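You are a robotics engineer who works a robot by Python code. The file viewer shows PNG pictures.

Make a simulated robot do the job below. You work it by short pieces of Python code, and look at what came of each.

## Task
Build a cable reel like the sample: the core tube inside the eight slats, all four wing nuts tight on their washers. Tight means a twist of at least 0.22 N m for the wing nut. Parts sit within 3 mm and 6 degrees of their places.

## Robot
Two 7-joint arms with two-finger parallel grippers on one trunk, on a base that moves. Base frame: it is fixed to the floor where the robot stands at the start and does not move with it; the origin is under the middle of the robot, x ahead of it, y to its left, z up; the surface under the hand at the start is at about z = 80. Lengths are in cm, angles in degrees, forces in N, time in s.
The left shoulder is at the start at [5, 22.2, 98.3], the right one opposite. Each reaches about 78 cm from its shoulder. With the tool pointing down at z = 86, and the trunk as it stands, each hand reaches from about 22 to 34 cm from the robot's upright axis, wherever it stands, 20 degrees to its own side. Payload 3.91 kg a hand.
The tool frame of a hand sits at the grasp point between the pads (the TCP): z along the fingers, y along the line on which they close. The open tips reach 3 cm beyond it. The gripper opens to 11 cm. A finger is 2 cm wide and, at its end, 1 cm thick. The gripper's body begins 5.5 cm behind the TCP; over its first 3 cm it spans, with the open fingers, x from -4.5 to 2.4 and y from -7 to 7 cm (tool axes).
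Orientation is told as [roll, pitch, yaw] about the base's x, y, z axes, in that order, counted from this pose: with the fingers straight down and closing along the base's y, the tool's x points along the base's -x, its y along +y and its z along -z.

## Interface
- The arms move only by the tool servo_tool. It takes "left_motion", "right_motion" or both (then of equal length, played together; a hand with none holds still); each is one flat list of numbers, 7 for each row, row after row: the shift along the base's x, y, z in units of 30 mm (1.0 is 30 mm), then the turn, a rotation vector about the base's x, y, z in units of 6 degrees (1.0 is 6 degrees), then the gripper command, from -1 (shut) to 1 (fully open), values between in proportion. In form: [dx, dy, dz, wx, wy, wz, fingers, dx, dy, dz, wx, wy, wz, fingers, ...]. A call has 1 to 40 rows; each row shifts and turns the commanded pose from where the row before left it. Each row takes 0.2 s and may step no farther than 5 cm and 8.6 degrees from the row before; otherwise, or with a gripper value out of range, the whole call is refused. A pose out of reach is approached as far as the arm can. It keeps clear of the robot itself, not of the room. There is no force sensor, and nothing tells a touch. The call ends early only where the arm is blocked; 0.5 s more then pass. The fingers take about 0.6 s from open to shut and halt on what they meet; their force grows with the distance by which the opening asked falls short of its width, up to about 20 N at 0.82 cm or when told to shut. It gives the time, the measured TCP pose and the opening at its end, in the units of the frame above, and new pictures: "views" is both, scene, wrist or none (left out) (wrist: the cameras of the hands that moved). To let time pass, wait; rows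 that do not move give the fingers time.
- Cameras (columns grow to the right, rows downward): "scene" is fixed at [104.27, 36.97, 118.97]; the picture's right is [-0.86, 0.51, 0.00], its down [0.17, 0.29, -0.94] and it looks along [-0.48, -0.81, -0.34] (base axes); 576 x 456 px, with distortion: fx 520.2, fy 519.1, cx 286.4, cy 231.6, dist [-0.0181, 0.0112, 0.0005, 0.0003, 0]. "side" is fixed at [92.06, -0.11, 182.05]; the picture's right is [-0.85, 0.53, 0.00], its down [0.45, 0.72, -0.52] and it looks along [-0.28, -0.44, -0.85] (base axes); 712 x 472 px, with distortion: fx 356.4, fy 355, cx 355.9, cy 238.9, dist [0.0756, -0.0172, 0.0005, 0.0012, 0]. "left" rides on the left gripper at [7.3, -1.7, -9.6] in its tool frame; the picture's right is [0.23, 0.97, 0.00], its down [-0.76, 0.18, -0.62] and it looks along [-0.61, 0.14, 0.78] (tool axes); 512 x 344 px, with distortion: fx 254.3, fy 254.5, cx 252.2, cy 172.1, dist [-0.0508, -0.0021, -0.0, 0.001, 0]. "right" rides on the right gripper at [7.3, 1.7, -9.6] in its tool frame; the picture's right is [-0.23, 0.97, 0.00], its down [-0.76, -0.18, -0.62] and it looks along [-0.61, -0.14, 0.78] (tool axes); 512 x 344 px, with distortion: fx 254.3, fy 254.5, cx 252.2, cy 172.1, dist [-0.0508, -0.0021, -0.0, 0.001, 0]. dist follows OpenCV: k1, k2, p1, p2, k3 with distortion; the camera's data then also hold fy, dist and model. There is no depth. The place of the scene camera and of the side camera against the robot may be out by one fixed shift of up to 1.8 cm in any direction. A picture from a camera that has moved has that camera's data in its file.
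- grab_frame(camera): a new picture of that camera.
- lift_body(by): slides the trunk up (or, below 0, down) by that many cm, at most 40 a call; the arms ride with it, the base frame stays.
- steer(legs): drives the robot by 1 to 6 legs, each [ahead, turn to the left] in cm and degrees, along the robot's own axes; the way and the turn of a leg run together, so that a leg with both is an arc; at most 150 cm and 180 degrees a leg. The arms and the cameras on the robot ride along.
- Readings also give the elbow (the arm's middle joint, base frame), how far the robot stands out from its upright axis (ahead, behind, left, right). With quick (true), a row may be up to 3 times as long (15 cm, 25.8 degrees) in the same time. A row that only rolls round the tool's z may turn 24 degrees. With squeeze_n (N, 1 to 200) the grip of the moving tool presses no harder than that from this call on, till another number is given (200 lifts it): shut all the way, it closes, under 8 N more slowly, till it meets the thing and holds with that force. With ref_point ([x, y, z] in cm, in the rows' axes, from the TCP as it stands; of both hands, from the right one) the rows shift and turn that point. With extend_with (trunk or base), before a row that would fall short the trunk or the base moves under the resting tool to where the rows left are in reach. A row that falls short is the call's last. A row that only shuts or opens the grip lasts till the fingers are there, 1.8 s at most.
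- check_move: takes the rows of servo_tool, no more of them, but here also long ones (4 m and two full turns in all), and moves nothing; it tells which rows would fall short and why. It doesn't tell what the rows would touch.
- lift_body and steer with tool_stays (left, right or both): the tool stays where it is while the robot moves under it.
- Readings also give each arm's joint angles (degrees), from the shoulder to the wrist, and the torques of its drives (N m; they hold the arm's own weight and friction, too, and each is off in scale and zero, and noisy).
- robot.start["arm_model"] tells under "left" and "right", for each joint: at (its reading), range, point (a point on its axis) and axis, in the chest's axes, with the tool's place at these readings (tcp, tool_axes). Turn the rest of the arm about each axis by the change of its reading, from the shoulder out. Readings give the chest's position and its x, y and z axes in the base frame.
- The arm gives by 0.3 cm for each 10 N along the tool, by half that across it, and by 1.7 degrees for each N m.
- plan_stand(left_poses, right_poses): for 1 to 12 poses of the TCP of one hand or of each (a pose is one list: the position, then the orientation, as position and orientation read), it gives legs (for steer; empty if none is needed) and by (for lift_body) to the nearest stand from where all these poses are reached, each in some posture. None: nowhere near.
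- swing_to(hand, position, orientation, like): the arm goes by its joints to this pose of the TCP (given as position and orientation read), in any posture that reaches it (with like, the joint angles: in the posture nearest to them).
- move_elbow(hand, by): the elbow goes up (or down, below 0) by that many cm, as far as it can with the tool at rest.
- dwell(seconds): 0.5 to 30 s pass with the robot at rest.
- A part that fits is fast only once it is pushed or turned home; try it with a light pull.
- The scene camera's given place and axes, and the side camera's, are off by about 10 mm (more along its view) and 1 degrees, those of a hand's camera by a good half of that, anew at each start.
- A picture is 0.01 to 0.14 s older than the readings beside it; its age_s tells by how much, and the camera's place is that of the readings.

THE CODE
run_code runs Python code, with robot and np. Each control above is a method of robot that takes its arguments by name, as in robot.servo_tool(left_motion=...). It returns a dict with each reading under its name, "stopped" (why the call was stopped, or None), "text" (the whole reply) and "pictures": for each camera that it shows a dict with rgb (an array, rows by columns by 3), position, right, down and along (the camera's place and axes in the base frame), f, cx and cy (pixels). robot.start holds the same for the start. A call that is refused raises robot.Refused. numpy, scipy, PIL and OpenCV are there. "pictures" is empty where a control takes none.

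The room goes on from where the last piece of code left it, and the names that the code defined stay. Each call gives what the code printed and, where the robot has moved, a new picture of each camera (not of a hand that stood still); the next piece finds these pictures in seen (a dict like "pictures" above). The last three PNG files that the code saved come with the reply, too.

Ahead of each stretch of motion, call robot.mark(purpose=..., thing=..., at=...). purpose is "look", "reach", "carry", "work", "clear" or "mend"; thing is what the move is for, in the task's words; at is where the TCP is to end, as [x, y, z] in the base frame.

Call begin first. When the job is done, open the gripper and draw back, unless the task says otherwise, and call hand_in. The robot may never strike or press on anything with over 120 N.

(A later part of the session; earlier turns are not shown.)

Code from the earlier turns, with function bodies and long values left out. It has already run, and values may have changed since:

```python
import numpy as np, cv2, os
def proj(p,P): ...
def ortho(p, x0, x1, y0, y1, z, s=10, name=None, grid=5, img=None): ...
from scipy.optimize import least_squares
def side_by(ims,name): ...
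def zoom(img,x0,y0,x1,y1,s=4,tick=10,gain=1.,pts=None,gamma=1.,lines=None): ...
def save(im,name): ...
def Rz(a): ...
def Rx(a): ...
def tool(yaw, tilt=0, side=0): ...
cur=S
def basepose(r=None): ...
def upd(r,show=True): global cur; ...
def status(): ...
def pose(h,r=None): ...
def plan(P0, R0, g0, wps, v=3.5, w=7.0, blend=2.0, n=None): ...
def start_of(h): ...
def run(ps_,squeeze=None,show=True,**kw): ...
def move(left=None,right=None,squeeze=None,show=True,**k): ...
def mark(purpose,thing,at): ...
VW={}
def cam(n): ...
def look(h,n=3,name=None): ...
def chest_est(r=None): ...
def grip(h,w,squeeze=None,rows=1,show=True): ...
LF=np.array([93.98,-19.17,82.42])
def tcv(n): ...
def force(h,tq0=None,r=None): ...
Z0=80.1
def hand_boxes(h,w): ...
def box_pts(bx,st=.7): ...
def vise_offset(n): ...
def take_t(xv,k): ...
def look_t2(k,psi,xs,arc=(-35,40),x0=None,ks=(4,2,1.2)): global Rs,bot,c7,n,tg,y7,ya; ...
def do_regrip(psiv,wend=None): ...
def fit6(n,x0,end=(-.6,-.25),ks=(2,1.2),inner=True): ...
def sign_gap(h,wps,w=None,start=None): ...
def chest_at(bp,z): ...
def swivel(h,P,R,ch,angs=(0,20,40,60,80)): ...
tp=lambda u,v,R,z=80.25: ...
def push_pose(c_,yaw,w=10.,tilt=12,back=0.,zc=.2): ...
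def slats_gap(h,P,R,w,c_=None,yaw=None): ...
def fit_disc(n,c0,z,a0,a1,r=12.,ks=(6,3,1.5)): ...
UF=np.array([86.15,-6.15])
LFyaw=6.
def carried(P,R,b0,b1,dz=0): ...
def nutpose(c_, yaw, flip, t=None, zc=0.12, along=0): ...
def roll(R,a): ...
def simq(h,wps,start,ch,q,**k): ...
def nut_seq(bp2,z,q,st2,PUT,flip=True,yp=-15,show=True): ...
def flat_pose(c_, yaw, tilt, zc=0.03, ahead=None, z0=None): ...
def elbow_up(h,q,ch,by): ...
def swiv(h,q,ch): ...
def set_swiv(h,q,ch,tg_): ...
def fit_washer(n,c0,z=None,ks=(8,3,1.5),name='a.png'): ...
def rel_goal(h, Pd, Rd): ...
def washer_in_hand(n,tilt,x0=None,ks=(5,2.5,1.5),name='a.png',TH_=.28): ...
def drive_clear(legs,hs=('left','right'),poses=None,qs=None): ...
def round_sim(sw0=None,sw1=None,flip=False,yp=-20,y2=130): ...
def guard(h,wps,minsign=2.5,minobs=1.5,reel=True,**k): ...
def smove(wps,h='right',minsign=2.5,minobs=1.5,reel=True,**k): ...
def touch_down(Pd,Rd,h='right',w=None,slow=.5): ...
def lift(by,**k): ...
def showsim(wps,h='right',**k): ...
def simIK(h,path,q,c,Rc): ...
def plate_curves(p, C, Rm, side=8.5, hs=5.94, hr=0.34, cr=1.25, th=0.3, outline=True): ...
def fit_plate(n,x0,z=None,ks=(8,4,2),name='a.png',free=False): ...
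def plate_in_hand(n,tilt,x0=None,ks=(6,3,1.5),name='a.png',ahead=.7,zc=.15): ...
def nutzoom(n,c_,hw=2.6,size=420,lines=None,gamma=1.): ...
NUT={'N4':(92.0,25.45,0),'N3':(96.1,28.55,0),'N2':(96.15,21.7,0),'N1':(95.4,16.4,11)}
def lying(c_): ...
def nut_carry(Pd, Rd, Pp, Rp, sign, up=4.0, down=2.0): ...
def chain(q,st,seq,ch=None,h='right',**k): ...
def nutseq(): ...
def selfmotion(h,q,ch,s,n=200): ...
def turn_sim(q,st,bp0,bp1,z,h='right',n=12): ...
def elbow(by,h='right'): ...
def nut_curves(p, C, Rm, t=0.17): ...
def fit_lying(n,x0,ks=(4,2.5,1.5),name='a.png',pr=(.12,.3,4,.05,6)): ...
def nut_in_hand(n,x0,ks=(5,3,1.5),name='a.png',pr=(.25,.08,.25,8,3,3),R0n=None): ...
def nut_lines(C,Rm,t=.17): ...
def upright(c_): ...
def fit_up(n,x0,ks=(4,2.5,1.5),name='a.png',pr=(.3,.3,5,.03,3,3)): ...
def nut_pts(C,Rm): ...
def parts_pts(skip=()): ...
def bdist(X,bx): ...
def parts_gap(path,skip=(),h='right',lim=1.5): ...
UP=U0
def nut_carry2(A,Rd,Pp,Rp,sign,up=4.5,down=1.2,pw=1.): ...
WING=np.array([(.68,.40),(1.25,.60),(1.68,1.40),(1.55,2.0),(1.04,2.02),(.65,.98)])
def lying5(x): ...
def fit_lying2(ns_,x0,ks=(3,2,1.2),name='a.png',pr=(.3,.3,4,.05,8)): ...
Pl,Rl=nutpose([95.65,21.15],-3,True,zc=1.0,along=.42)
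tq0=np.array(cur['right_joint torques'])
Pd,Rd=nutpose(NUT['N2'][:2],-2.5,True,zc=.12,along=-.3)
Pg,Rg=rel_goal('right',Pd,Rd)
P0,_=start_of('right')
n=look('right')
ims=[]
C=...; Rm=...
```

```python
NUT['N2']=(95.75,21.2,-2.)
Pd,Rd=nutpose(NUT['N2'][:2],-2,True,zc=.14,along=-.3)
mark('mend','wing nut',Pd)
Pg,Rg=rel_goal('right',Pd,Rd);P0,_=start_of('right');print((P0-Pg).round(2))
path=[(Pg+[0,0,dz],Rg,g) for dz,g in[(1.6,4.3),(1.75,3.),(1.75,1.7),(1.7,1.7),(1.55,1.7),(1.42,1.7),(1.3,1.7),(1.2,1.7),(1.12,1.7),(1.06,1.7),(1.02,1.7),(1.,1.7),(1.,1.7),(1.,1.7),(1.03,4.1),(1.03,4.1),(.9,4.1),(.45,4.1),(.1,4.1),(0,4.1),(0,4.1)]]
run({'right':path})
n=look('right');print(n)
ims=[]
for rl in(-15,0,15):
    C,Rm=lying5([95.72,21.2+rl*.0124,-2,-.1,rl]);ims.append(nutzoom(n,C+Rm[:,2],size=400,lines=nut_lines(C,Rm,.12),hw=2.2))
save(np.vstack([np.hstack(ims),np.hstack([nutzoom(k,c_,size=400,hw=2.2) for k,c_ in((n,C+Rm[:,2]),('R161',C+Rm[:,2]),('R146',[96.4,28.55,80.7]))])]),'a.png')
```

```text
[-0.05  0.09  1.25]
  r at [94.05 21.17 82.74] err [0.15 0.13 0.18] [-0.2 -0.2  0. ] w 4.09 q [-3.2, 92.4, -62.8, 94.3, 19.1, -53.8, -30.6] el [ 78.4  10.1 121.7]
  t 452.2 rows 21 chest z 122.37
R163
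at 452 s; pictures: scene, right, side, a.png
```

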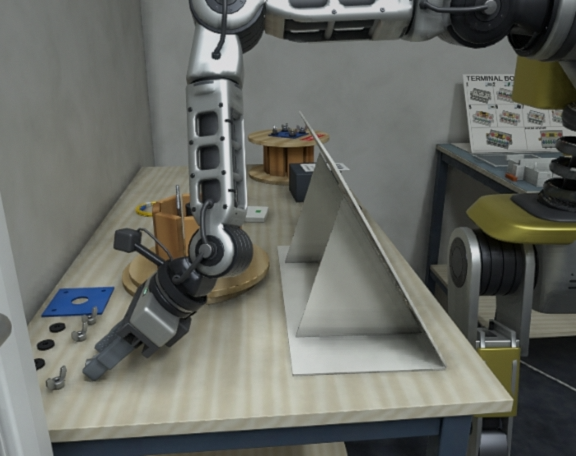

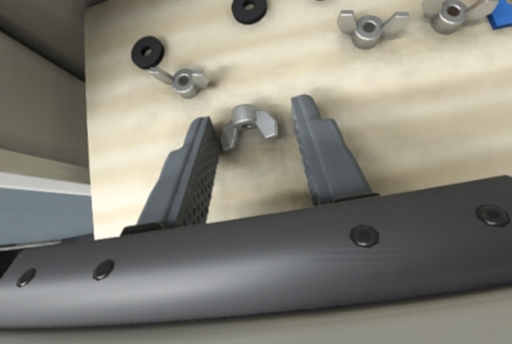

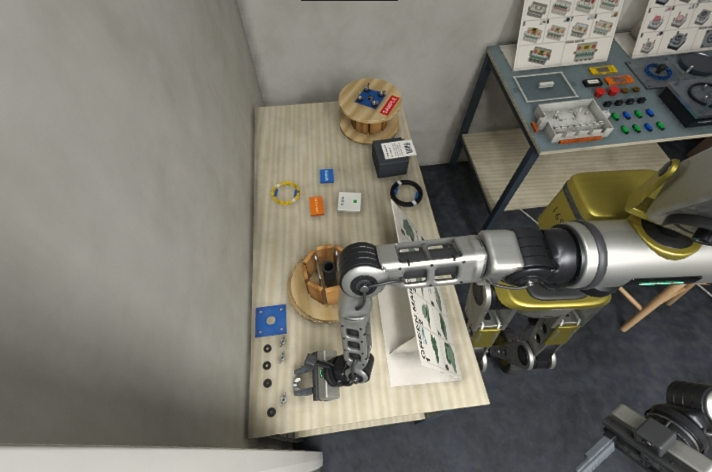

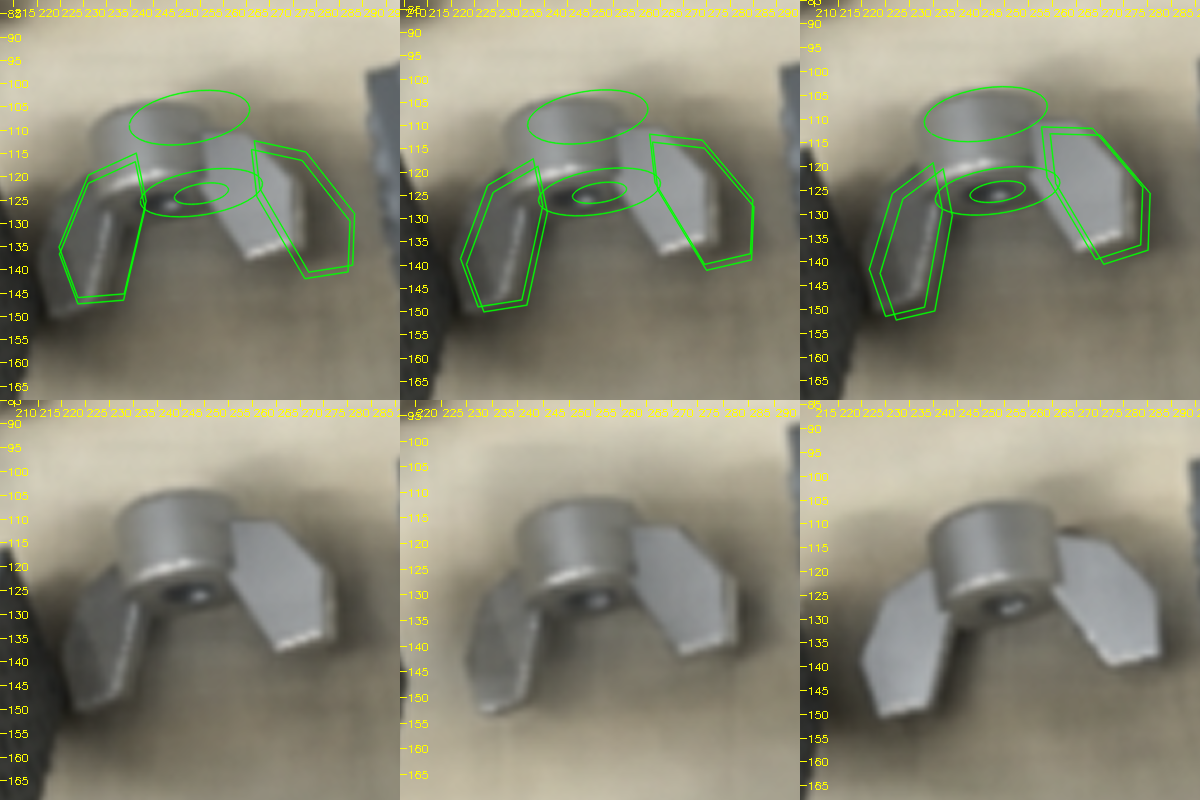

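```python
x2=fit_lying2([n],[95.7,21.55,-2,-.1,24],pr=(.3,.3,4,.02,3),name='c.png')
P0,R0_=start_of('right');mark('reach','wing nut',P0+[0,.38,-.05])
run({'right':[(P0+[0,.2,0],R0_,4.1),(P0+[0,.38,-.05],R0_,4.1)]})
w_=grip('right',0,squeeze=12)
n0=look('right')
if 2.8<w_<3.5:
    mark('carry','wing nut',nutpose((99.7,18.5),-20,False,zc=.3)[0])
    P0,R0_=start_of('right');move(right=[(P0+[0,0,.3],None,None,.06),(P0+[0,0,.9],None,None,.15)])
n=look('right');print(n0,n)
save(np.hstack([zoom(VW[k]['rgb'],200,75,310,175,5.5,10,gamma=.8) for k in(n0,n)]),'b.png')
```

```text
fit [95.919 21.562 -1.481 -0.443 16.491] n 60 med px 0.27
  r at [94.   21.46 82.73] err [0.1  0.04 0.22] [-0.3 -0.2 -0.1] w 4.0 q [-2.9, 92.0, -62.4, 94.1, 19.5, -54.3, -31.4] el [ 78.2   9.9 121.5]
  t 453.1 rows 2 chest z 122.37
  grip right 1.61 t 454.2 err [0.07 0.29 0.24]
R164 R165
at 455 s; pictures: scene, right, side, c.png, b.png
```

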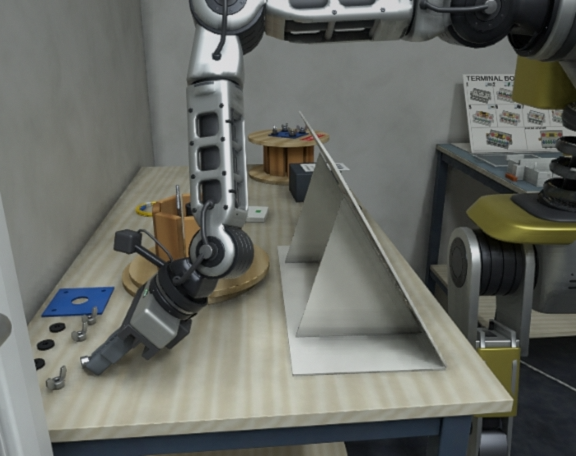

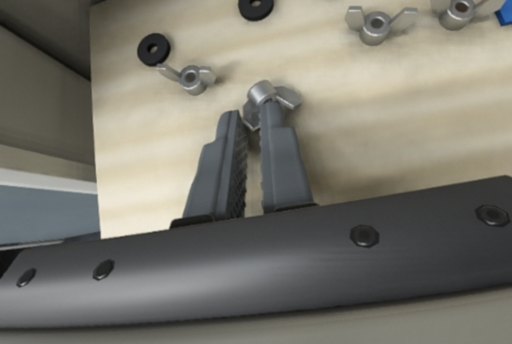

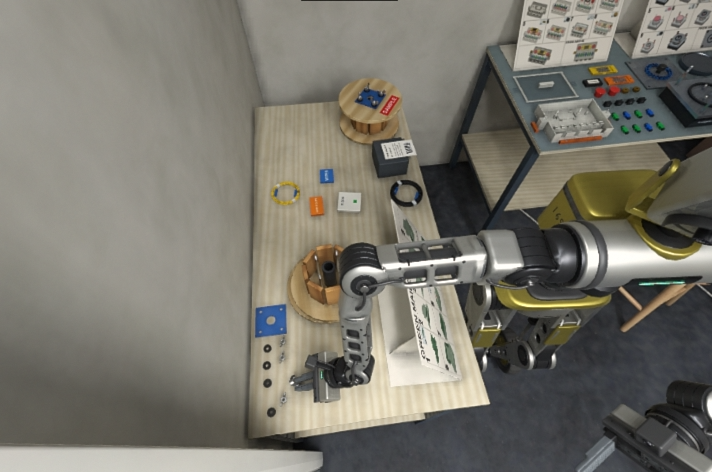

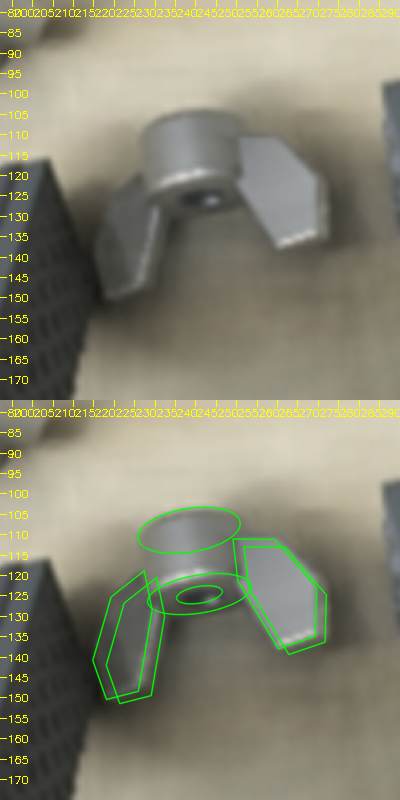

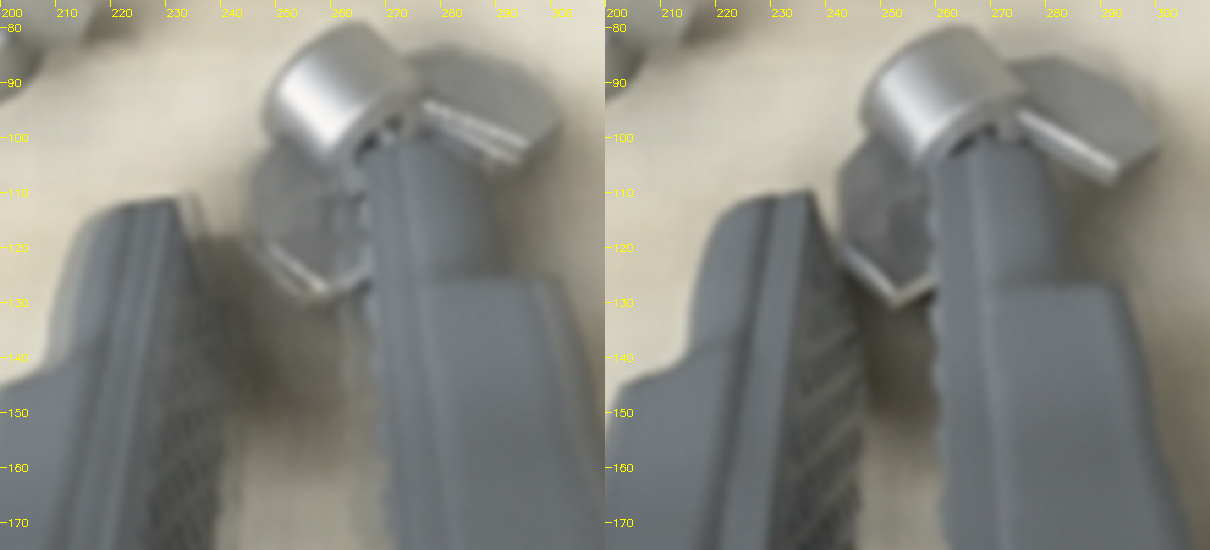

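```python
status();n=look('right');ns=look('scene',6);print(n,ns)
side_by([ortho(cam(n),93,102,15,27,Z0+.75,70,grid=1)],'a.png')
save(np.hstack([nutzoom(n,[97.3,20.6,80.8],size=600,hw=3),nutzoom(ns,[97.3,20.6,80.8],size=600,hw=3,gamma=.8)]),'b.png')
```

```text
t 454.2 base [25.97  7.61 86.15] chest z 122.37 [-46.5, 1.7] out [44.5, 29.3, 31.5, 69.9]
  l [ 47.43  46.03 120.46] z [0.9   0.436 0.004] y [-0.36   0.736  0.574] w 6.21 q [72.4, 10.0, -78.6, 113.8, 3.1, -42.2, 33.7] el [  2.9  42.5 113.4] fk- [-0.04 -0.11  0.  ]
  r [93.97 21.7  82.76] z [ 0.745 -0.025 -0.667] y [-0.032 -0.999  0.001] w 1.61 q [-2.8, 92.0, -62.2, 94.1, 19.5, -54.1, -31.6] el [ 78.1   9.7 121.5] fk- [-0.06 -0.02  0.02]
R166 sc167
at 455 s; pictures: a.png, b.png
```

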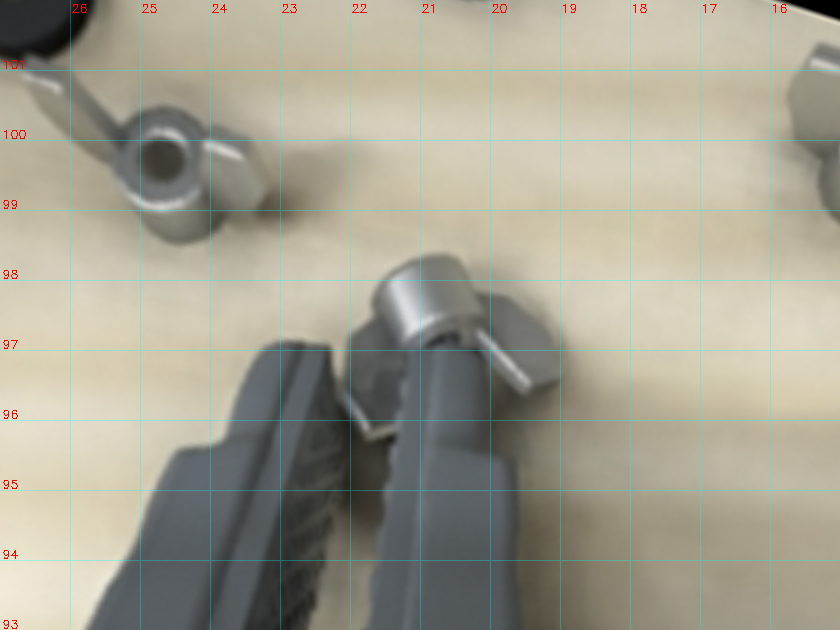

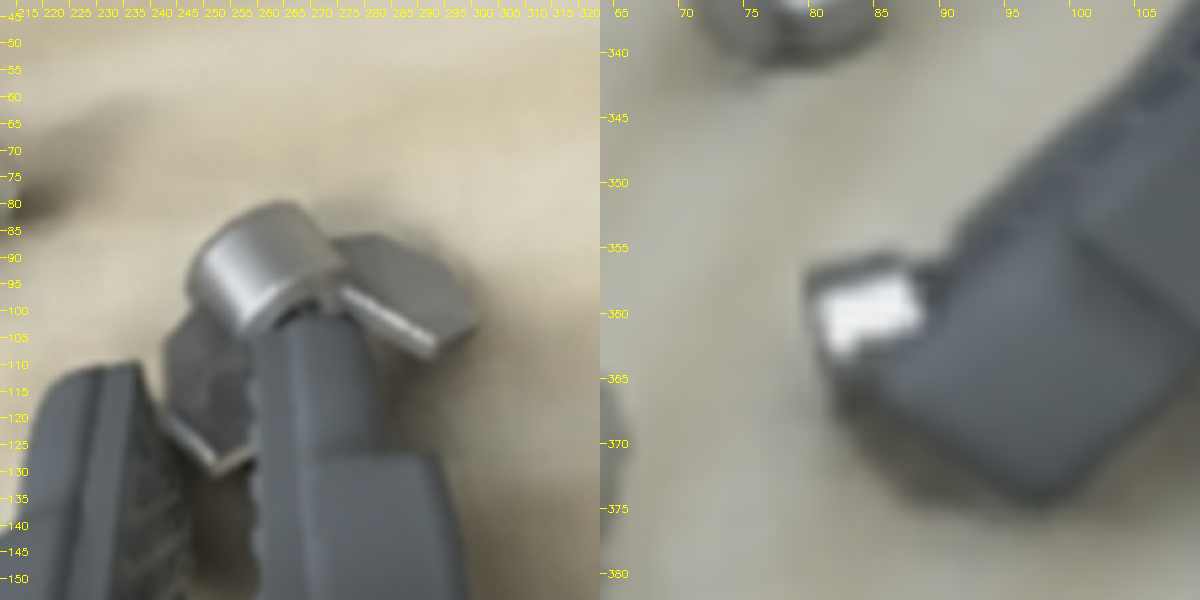

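```python
r=upd(robot.dwell(seconds=.5),False);print(r['right_width']);tq0=np.array(cur['right_joint torques'])
n0=look('right')
if r['right_width']>.4:
    mark('carry','wing nut',nutpose((99.7,18.5),-20,False,zc=.3)[0])
    P0,R0_=start_of('right');move(right=[(P0+[0,0,.3],None,None,.06),(P0+[0,0,.8],None,None,.12)])
n=look('right');ns=look('scene',6);print(n0,n,ns)
save(np.hstack([zoom(VW[k]['rgb'],210,65,320,165,5.5,10,gamma=.8) for k in(n0,n)]),'b.png')
save(np.hstack([nutzoom(k,[97.3,20.6,80.8],size=600,hw=3,gamma=.8) for k in('sc167',ns)]),'a.png')
```

```text
0.88
  r at [93.94 21.45 83.43] err [0.04 0.04 0.11] [-0.  -0.1 -0.1] w 0.87 q [-3.0, 93.5, -62.5, 95.5, 19.9, -54.1, -30.8] el [ 78.1   9.9 122.5]
  t 456.2 rows 5 chest z 122.37
R168 R169 sc170
at 456 s; pictures: scene, right, side, b.png, a.png
```

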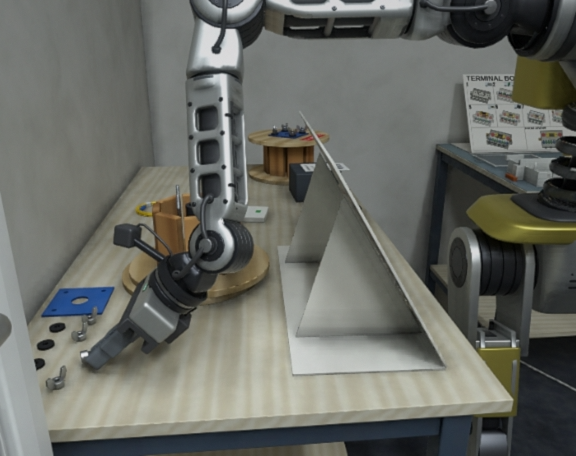

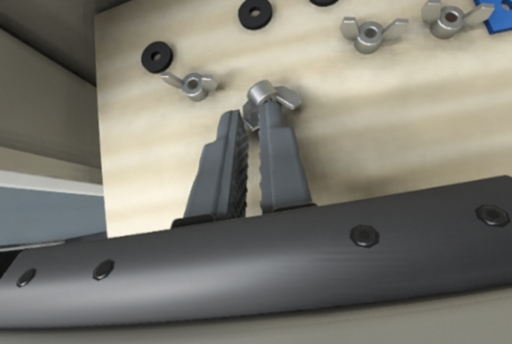

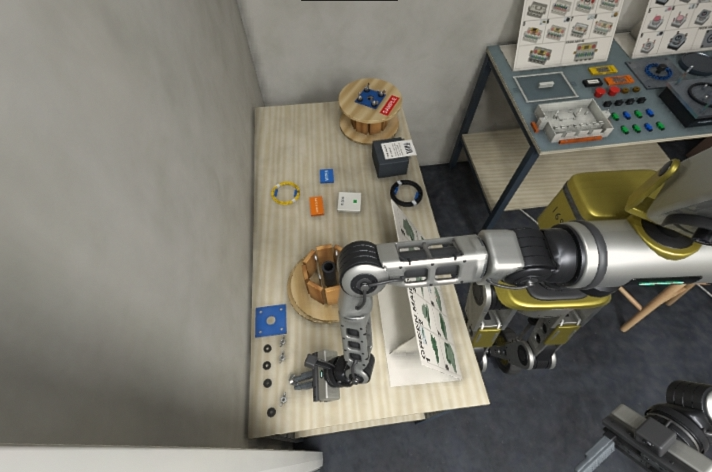

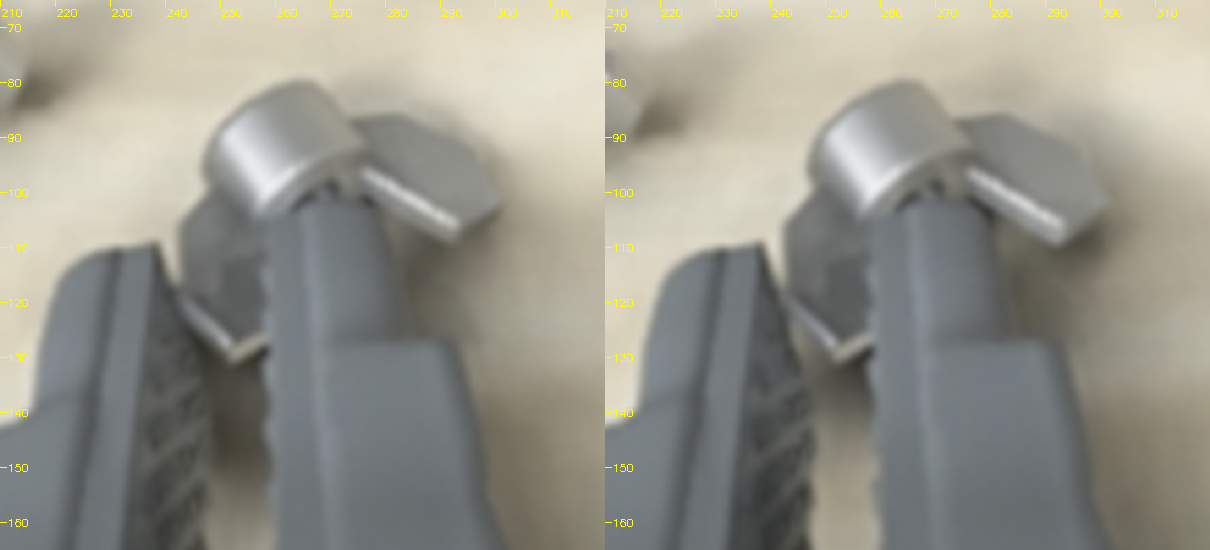

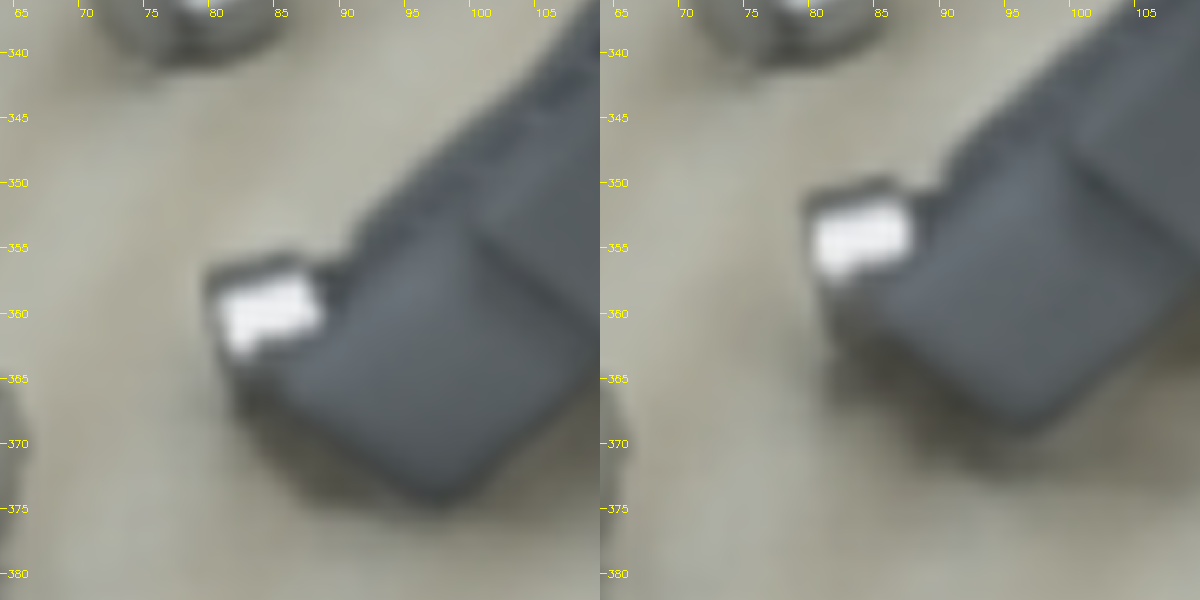

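```python
tc=tcv(n);P,R=pose('right')
obs={(-1,1):(400,113),(-1,2):(488,166),(-1,3):(502,202),(-1,4):(458,236),(-1,5):(365,172),(1,1):(180,228),(1,2):(180,288),(1,3):(233,355)}
uv=np.array([[210+a/5.5,65+b/5.5] for a,b in obs.values()]);Xm=np.array([[s*WING[j,0],-.12,WING[j,1]] for s,j in obs])
sols=[]
for rl,pt_ in((-20,0),(0,0),(20,0),(0,15),(0,-15)):
    def f(x):
        C,Rm=lying5([x[0],x[1],x[2],x[3],x[4]]);return C,Rm@Rx(x[5])
    def res(x):
        C,Rm=f(x);return np.r_[(proj(cam(n),C+Xm@Rm.T)-uv).ravel(),(x[3]-.7)/.1]
    s=least_squares(res,[96.9,20.7,20,.7,rl,pt_]);print(s.x.round(2),s.cost.round(2));sols.append(s.x)
x=sols[0];C,Rm=f(x)
save(np.vstack([np.hstack([nutzoom(k,C+Rm[:,2],size=500,hw=2.4,lines=l,gamma=.8) for k in(n,ns)]) for l in(None,nut_lines(C,Rm,.12))]),'a.png')
```

```text
[ 96.65  20.33  20.84   0.68 -18.25   3.09] 10.7
[ 96.65  20.33  20.84   0.68 -18.25   3.09] 10.7
[ 96.68  20.59   6.3    0.78  16.5  -47.82] 16.4
[ 96.65  20.33  20.84   0.68 -18.25   3.09] 10.7
[ 96.65  20.33  20.84   0.68 -18.25   3.09] 10.7
at 456 s; pictures: a.png
```

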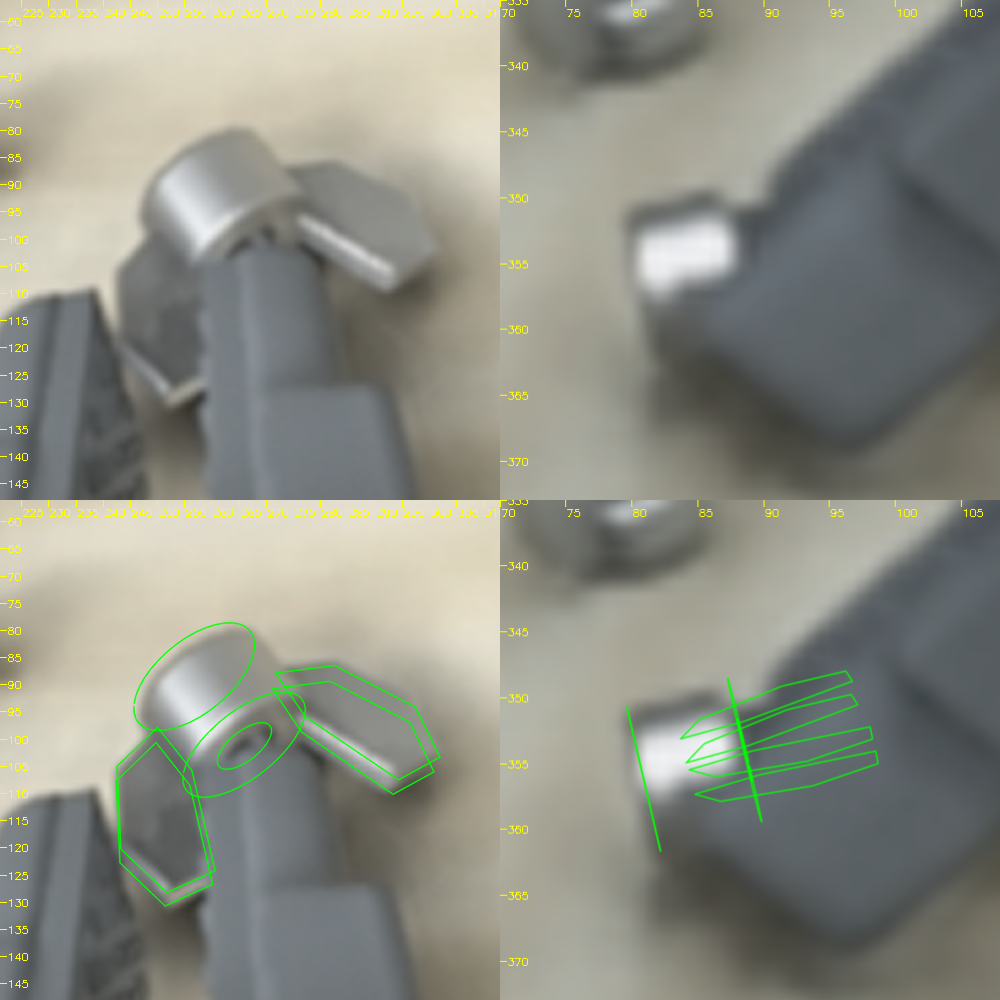

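```python
Cn,Rn=R.T@(C-P),R.T@Rm;print(Cn.round(2),'down',(-Rn[:,2]).round(2),'depth',(-Rn[:,2]@Cn).round(2));NUT.pop('N2',None)
P0,R0_=start_of('right')
for yw in(-50,-40,-30,-20,-10,0):
    Rs=[upright([0,0,yw+a])[1]@Rn.T for a in(0,180)];Rp=max(Rs,key=lambda r:r[0,2]);Pp=np.r_[99.7,18.7,Z0]-Rp@Cn
    X=Pp+box_pts(hand_boxes('right',1.4),.5)@Rp.T
    print(yw,'hand yaw',np.degrees(np.arctan2(Rp[1,2],Rp[0,2])).round(),'zmin',(X[:,2].min()-Z0).round(2),parts_gap([(Pp,Rp,1.4)]))
    wps=nut_carry2(P0,R0_,Pp,Rp,1,up=3.6);guard('right',wps+[(Pp,Rp,None)],w=8.3)
```

```text
[1.22 0.48 4.32] down [ 0.57 -0.4   0.71] depth 3.59
-50 hand yaw -6.0 zmin 0.3 {'N1u': 1.16}
 guard 31 rows; arm-sign 6.3 err 0.02 {'sign': 16.0, 'wall': 8.9, 'reel': 7.98} zmin 80.2 q [75, 99, -135, 90, 25, -47, 172] sw 51 q6min 45.0
-40 hand yaw 4.0 zmin 0.3 {'N1u': 0.75}
 guard 30 rows; arm-sign 6.3 err 0.02 {'sign': 16.0, 'wall': 8.9, 'reel': 7.3} zmin 80.2 q [74, 102, -136, 91, 14, -41, 172] sw 54 q6min 39.0
-30 hand yaw 14.0 zmin 0.3 {'N1u': 0.28}
 guard 29 rows; arm-sign 6.3 err 0.02 {'sign': 16.0, 'wall': 9.0, 'reel': 6.47} zmin 80.2 q [78, 106, -140, 90, 2, -33, 172] sw 54 q6min 33.0
-20 hand yaw 24.0 zmin 0.3 {'N1u': 0.0}
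 guard 28 rows; arm-sign 6.3 err 0.02 {'sign': 16.0, 'wall': 9.0, 'reel': 5.37} zmin 80.2 q [83, 111, -143, 88, -11, -24, 172] sw 53 q6min 24.0
-10 hand yaw 34.0 zmin 0.3 {'N1u': 0.0}
 guard 28 rows; arm-sign 6.3 err 0.02 {'sign': 16.0, 'wall': 8.6, 'reel': 4.14} zmin 80.2 q [91, 116, -146, 84, -26, -14, 172] sw 47 q6min 14.0
0 hand yaw 44.0 zmin 0.3 {'N1u': 0.0}
 guard 27 rows; arm-sign 6.0 err 0.02 {'sign': 16.0, 'wall': 8.1, 'reel': 1.91} zmin 80.2 q [102, 124, -145, 78, -43, 1, 170] sw 34 q6min 1.0
at 456 s; pictures: none, as the robot has not moved
```

```python
yw=-60;Rs=[upright([0,0,yw+a])[1]@Rn.T for a in(0,180)];Rp=max(Rs,key=lambda r:r[0,2]);Pp=np.r_[100.3,18.9,Z0]-Rp@Cn
print(parts_gap([(Pp,Rp,1.4)]))
wps=nut_carry2(P0,R0_,Pp,Rp,1,up=3.6,down=1.0);wps=[(P0+[0,0,1.],None,None,.4)]+wps
ok=guard('right',wps+[(Pp,Rp,None)],w=7.5);print(parts_gap(plan(P0,R0_,.9,wps,w=7.5)))
mark('carry','wing nut',Pp);smove(wps,w=7.5)
n1=look('right');ns=look('scene',6);P,R=pose('right');C,Rm=P+R@Cn,R@Rn;print(n1,ns,(C-[0,0,Z0]).round(2),Rm[:,2].round(2))
save(np.vstack([np.hstack([nutzoom(k,C+Rm[:,2],size=500,hw=2.4,lines=l,gamma=.8) for k in(n1,ns)]) for l in(None,nut_lines(C,Rm,.12))]),'a.png')
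```

```text
{'N1u': 1.21}
 guard 35 rows; arm-sign 6.3 err 0.02 {'sign': 16.0, 'wall': 8.4, 'reel': 8.63} zmin 80.2 q [75, 95, -133, 86, 37, -52, 172] sw 50 q6min 51.0
{'N1u': 1.35}
 guard 35 rows; arm-sign 6.3 err 0.01 {'sign': 16.0, 'wall': 8.4, 'reel': 8.63} zmin 81.0 q [57, 96, -115, 88, 37, -52, 172] sw 51 q6min 51.0
  r at [97.75 18.49 84.68] err [ 0.16 -0.06 -0.01] [-0.  0. -0.] w 0.87 q [46.4, 95.7, -105.0, 87.6, 38.1, -51.6, 172.4] el [ 78.    8.  122.2]
  t 463.7 rows 35 chest z 122.06
R171 sc172 [100.46  18.84   0.99] [0. 0. 1.]
at 464 s; pictures: scene, right, side, a.png
```

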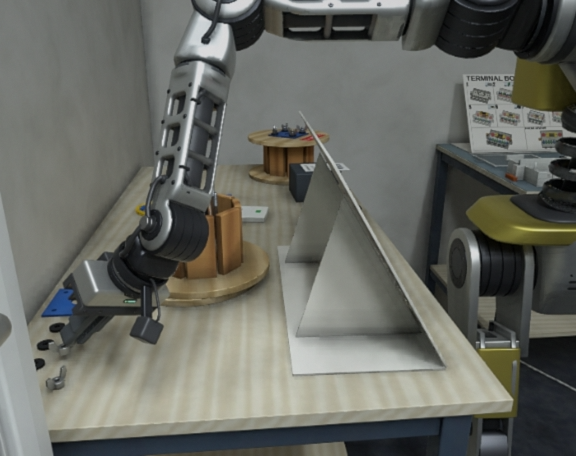

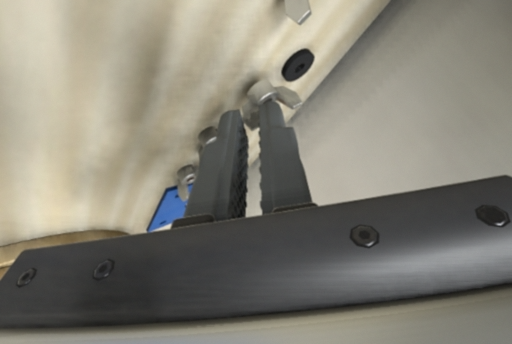

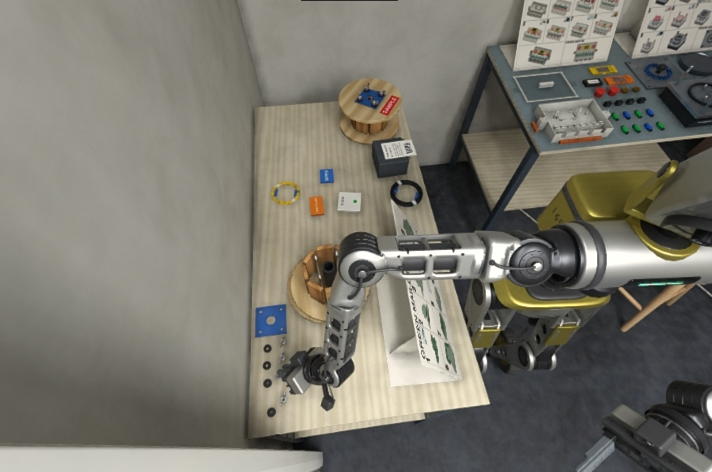

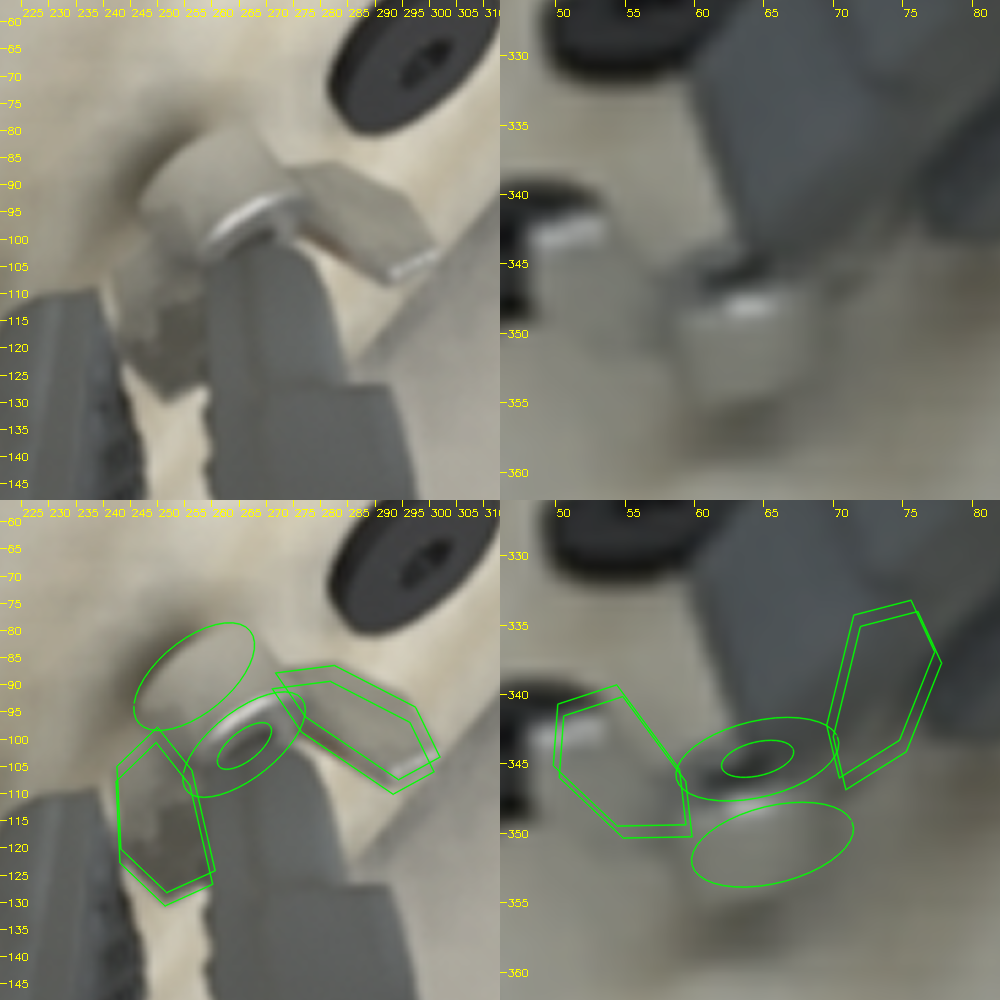

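```python
Pg,Rg=rel_goal('right',Pp+[.1,0,.0],Rp);tq0=np.array(cur['right_joint torques'])
move(right=[(Pg+[0,0,.4],Rg,None,.3),(Pg,Rg,None,.08)]);print((pose('right')[0]-Pp).round(2),force('right',tq0)[0])
n0=look('right')
mark('clear','wing nut',Pp-Rp[:,2]*3)
grip('right',1.35,squeeze=200,rows=2)
n=look('right');ns=look('scene',6);print(n0,n,ns)
save(np.hstack([zoom(VW[k]['rgb'],210,65,320,165,5.5,10,gamma=.8) for k in(n0,n)]),'b.png')
save(nutzoom(ns,[100.4,18.9,81],size=600,hw=3,gamma=.8),'a.png')
```

```text
r at [97.64 18.75 83.76] err [0.12 0.15 0.06] [0.1 0.1 0. ] w 0.87 q [62.0, 94.5, -120.2, 86.2, 37.3, -51.8, 172.3] el [ 78.    8.1 121.6]
  t 464.7 rows 4 chest z 122.07
[0.06 0.21 0.07] [-7.8 -3.7 15.2]
  grip right 1.37 t 465.5 err [0.12 0.08 0.06]
R173 R174 sc175
at 466 s; pictures: scene, right, side, b.png, a.png
```

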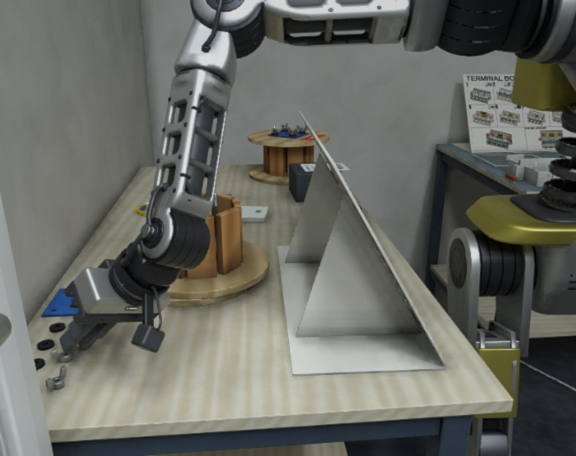

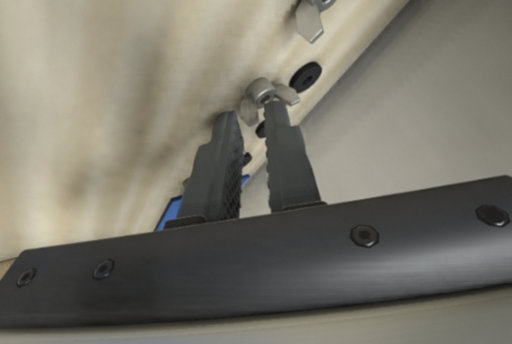

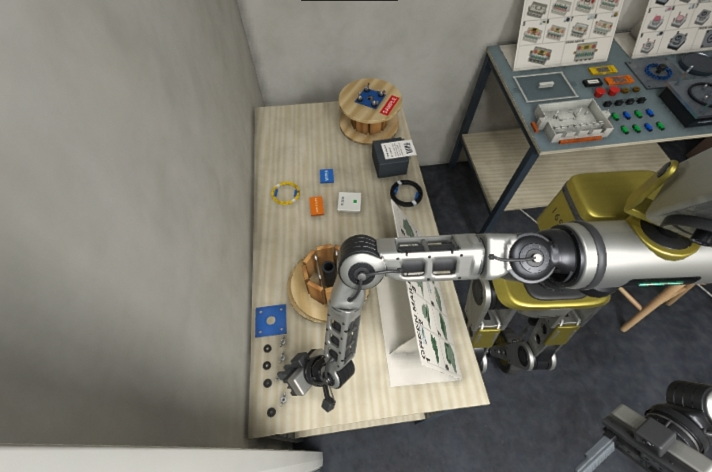

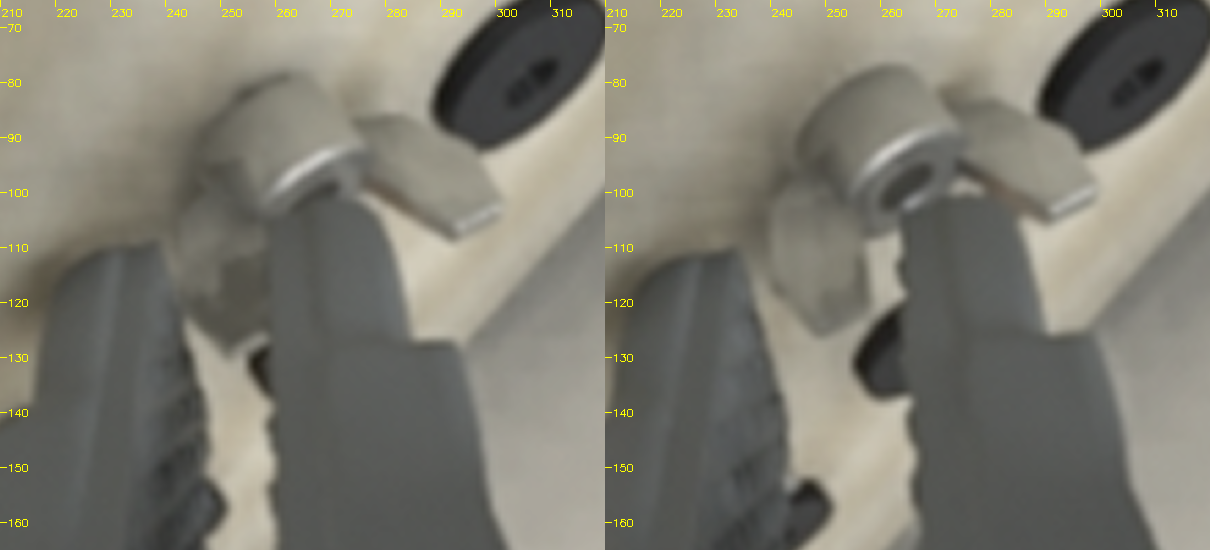

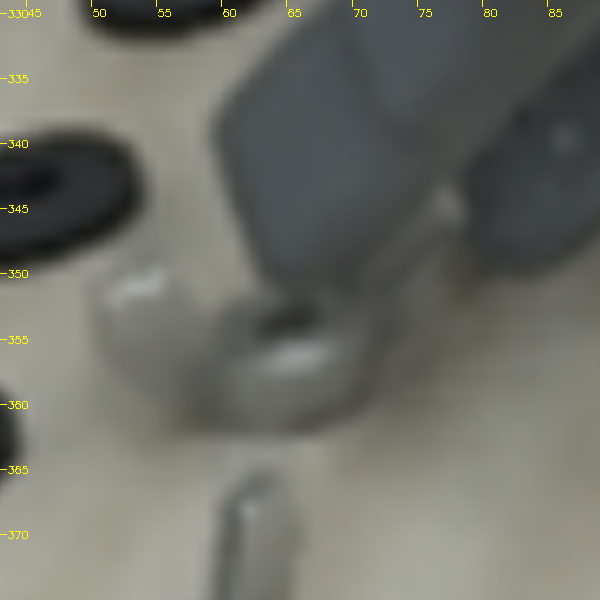

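```python
UP['N2']=np.array([100.4,18.95,-60.])
print(UF,LF,LFyaw)
P0,R0_=start_of('right');q0=np.array(cur['right_joint angles']);bp=basepose()
UFe=np.array([85.6,25.7]);yw=np.degrees(np.arctan2(*(UFe-UF[:2])[::-1]));print(yw)
Ps,Rs=push_pose(UF[:2],yw,back=1.5);Pe,Re=push_pose(UFe,yw)
back=[(P0-R0_[:,2]*2.5,R0_,None,.4),(P0-R0_[:,2]*4+[0,0,5],R0_,None)]
def rodpose(c_,yaw,z): return np.r_[c_[:2],z],tool(yaw,0)
for hd in(86,77,68,58):
    print('--',hd)
    ch=chest_est();q_,st=chain(q0,(P0,R0_),[('back',back+[(np.array([95,14,101.]),tool(25,20),6.)])],ch=ch,w=8.3)
    Rd=Rz(hd-bp[2]);st=(np.r_[bp[:2],0]+Rd@(st[0]-np.r_[bp[:2],0]),Rd@st[1]);c_=chest_at([bp[0],bp[1],hd],122.1);print(st[0].round(1))
    q_,st=chain(q_,st,[('over',[(np.array([89,-19,101.]),tool(80,12),10.),(Ps+[0,-.5,5],Rs,10.),(Ps,Rs,10.)]),('push',[(Pe,Re,10.)])],ch=c_,w=8.3)
```

```text
[86.15 -6.15] [85.2  -5.8  82.35] 6.0
90.9893107359631
-- 86
back 15 arm-sign 8.2 err 0.01 {'sign': 12.0, 'wall': 7.8} reel 10.91 zmin 79.8 q [55, 133, -92, 100, 100, -42, 29] sw 36 maxstep 19.0
[ 95.   13.8 101. ]
over 17 arm-sign 3.5 err 0.01 {'sign': 13.7, 'wall': 11.4} reel 2.51 zmin 80.1 q [94, 143, -147, 46, 145, -57, -123] sw 51 maxstep 20.0
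push 12 arm-sign 3.8 err 0.02 {'sign': 16.1, 'wall': 16.8} reel 0.0 zmin 80.1 q [49, 112, -119, 95, 142, -18, -69] sw 65 maxstep 9.0
-- 77
back 15 arm-sign 8.2 err 0.01 {'sign': 12.0, 'wall': 7.8} reel 10.91 zmin 79.8 q [55, 133, -92, 100, 100, -42, 29] sw 36 maxstep 19.0
[ 95.1   2.9 101. ]
over 15 arm-sign 2.0 err 0.02 {'sign': 13.5, 'wall': 11.7} reel 2.49 zmin 80.1 q [100, 143, -129, 58, 115, -60, -106] sw 26 maxstep 17.0
push 12 arm-sign 2.0 err 0.02 {'sign': 16.1, 'wall': 16.8} reel 0.0 zmin 80.1 q [89, 113, -131, 95, 95, -39, -37] sw 32 maxstep 7.0
-- 68
back 15 arm-sign 8.2 err 0.01 {'sign': 12.0, 'wall': 7.8} reel 10.91 zmin 79.8 q [55, 133, -92, 100, 100, -42, 29] sw 36 maxstep 19.0
[ 93.6  -7.8 101. ]
over 17 arm-sign 3.2 err 0.02 {'sign': 12.1, 'wall': 13.4} reel 2.51 zmin 80.1 q [102, 135, -129, 66, 108, -60, -98] sw 22 maxstep 13.0
push 12 arm-sign 2.6 err 0.02 {'sign': 16.1, 'wall': 16.8} reel 0.0 zmin 80.1 q [101, 100, -140, 94, 92, -41, -31] sw 28 maxstep 7.0
-- 58
back 15 arm-sign 8.2 err 0.01 {'sign': 12.0, 'wall': 7.8} reel 10.91 zmin 79.8 q [55, 133, -92, 100, 100, -42, 29] sw 36 maxstep 19.0
[ 89.9 -19.3 101. ]
over 18 arm-sign 6.0 err 0.02 {'sign': 9.4, 'wall': 14.1} reel 3.46 zmin 80.1 q [96, 118, -135, 71, 118, -51, -93] sw 33 maxstep 11.0
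push 12 arm-sign 5.2 err 0.02 {'sign': 16.1, 'wall': 16.8} reel 0.0 zmin 80.1 q [87, 81, -128, 90, 98, -39, -30] sw 31 maxstep 7.0
at 466 s; pictures: none, as the robot has not moved
```

```python
wps=back+[(np.array([95,14,101.5]),tool(35,18),6.)]
print(parts_gap(plan(P0,R0_,1.35,wps)))
mark('clear','wing nut',wps[-1][0]);smove(wps,w=8.3)
drive_clear([[0,-25]])
nd=look('side',4);ns=look('scene',4)
save(zoom(VW[ns]['rgb'],20,270,140,400,7,10,gamma=.8),'a.png')
```

```text
{'N2u': 0.15}
 guard 17 rows; arm-sign 8.2 err 0.01 {'sign': 12.0, 'wall': 8.7, 'reel': 10.8} zmin 80.4 q [57, 133, -92, 97, 107, -45, 12] sw 34 q6min 30.0
  r at [ 95.17  14.08 101.65] err [0.17 0.08 0.15] [0.1 0.3 0.1] w 5.96 q [57.7, 132.5, -91.6, 96.1, 107.0, -45.5, 11.5] el [ 70.7  -6.3 131.9]
  t 469.6 rows 17 chest z 122.24
left {'sign': 12.3, 'dbox': 79.3, 'sample': 93.2, 'wall': 44.9, 'arm': 19.7, 'reel': 40.4}
right {'sign': 11.4, 'dbox': 37.0, 'sample': 47.7, 'wall': 10.3, 'arm': 15.1, 'reel': 3.0}
axis u max 25.97 end [25.97  7.6  61.15]
at 470 s; pictures: scene, right, side, a.png
```

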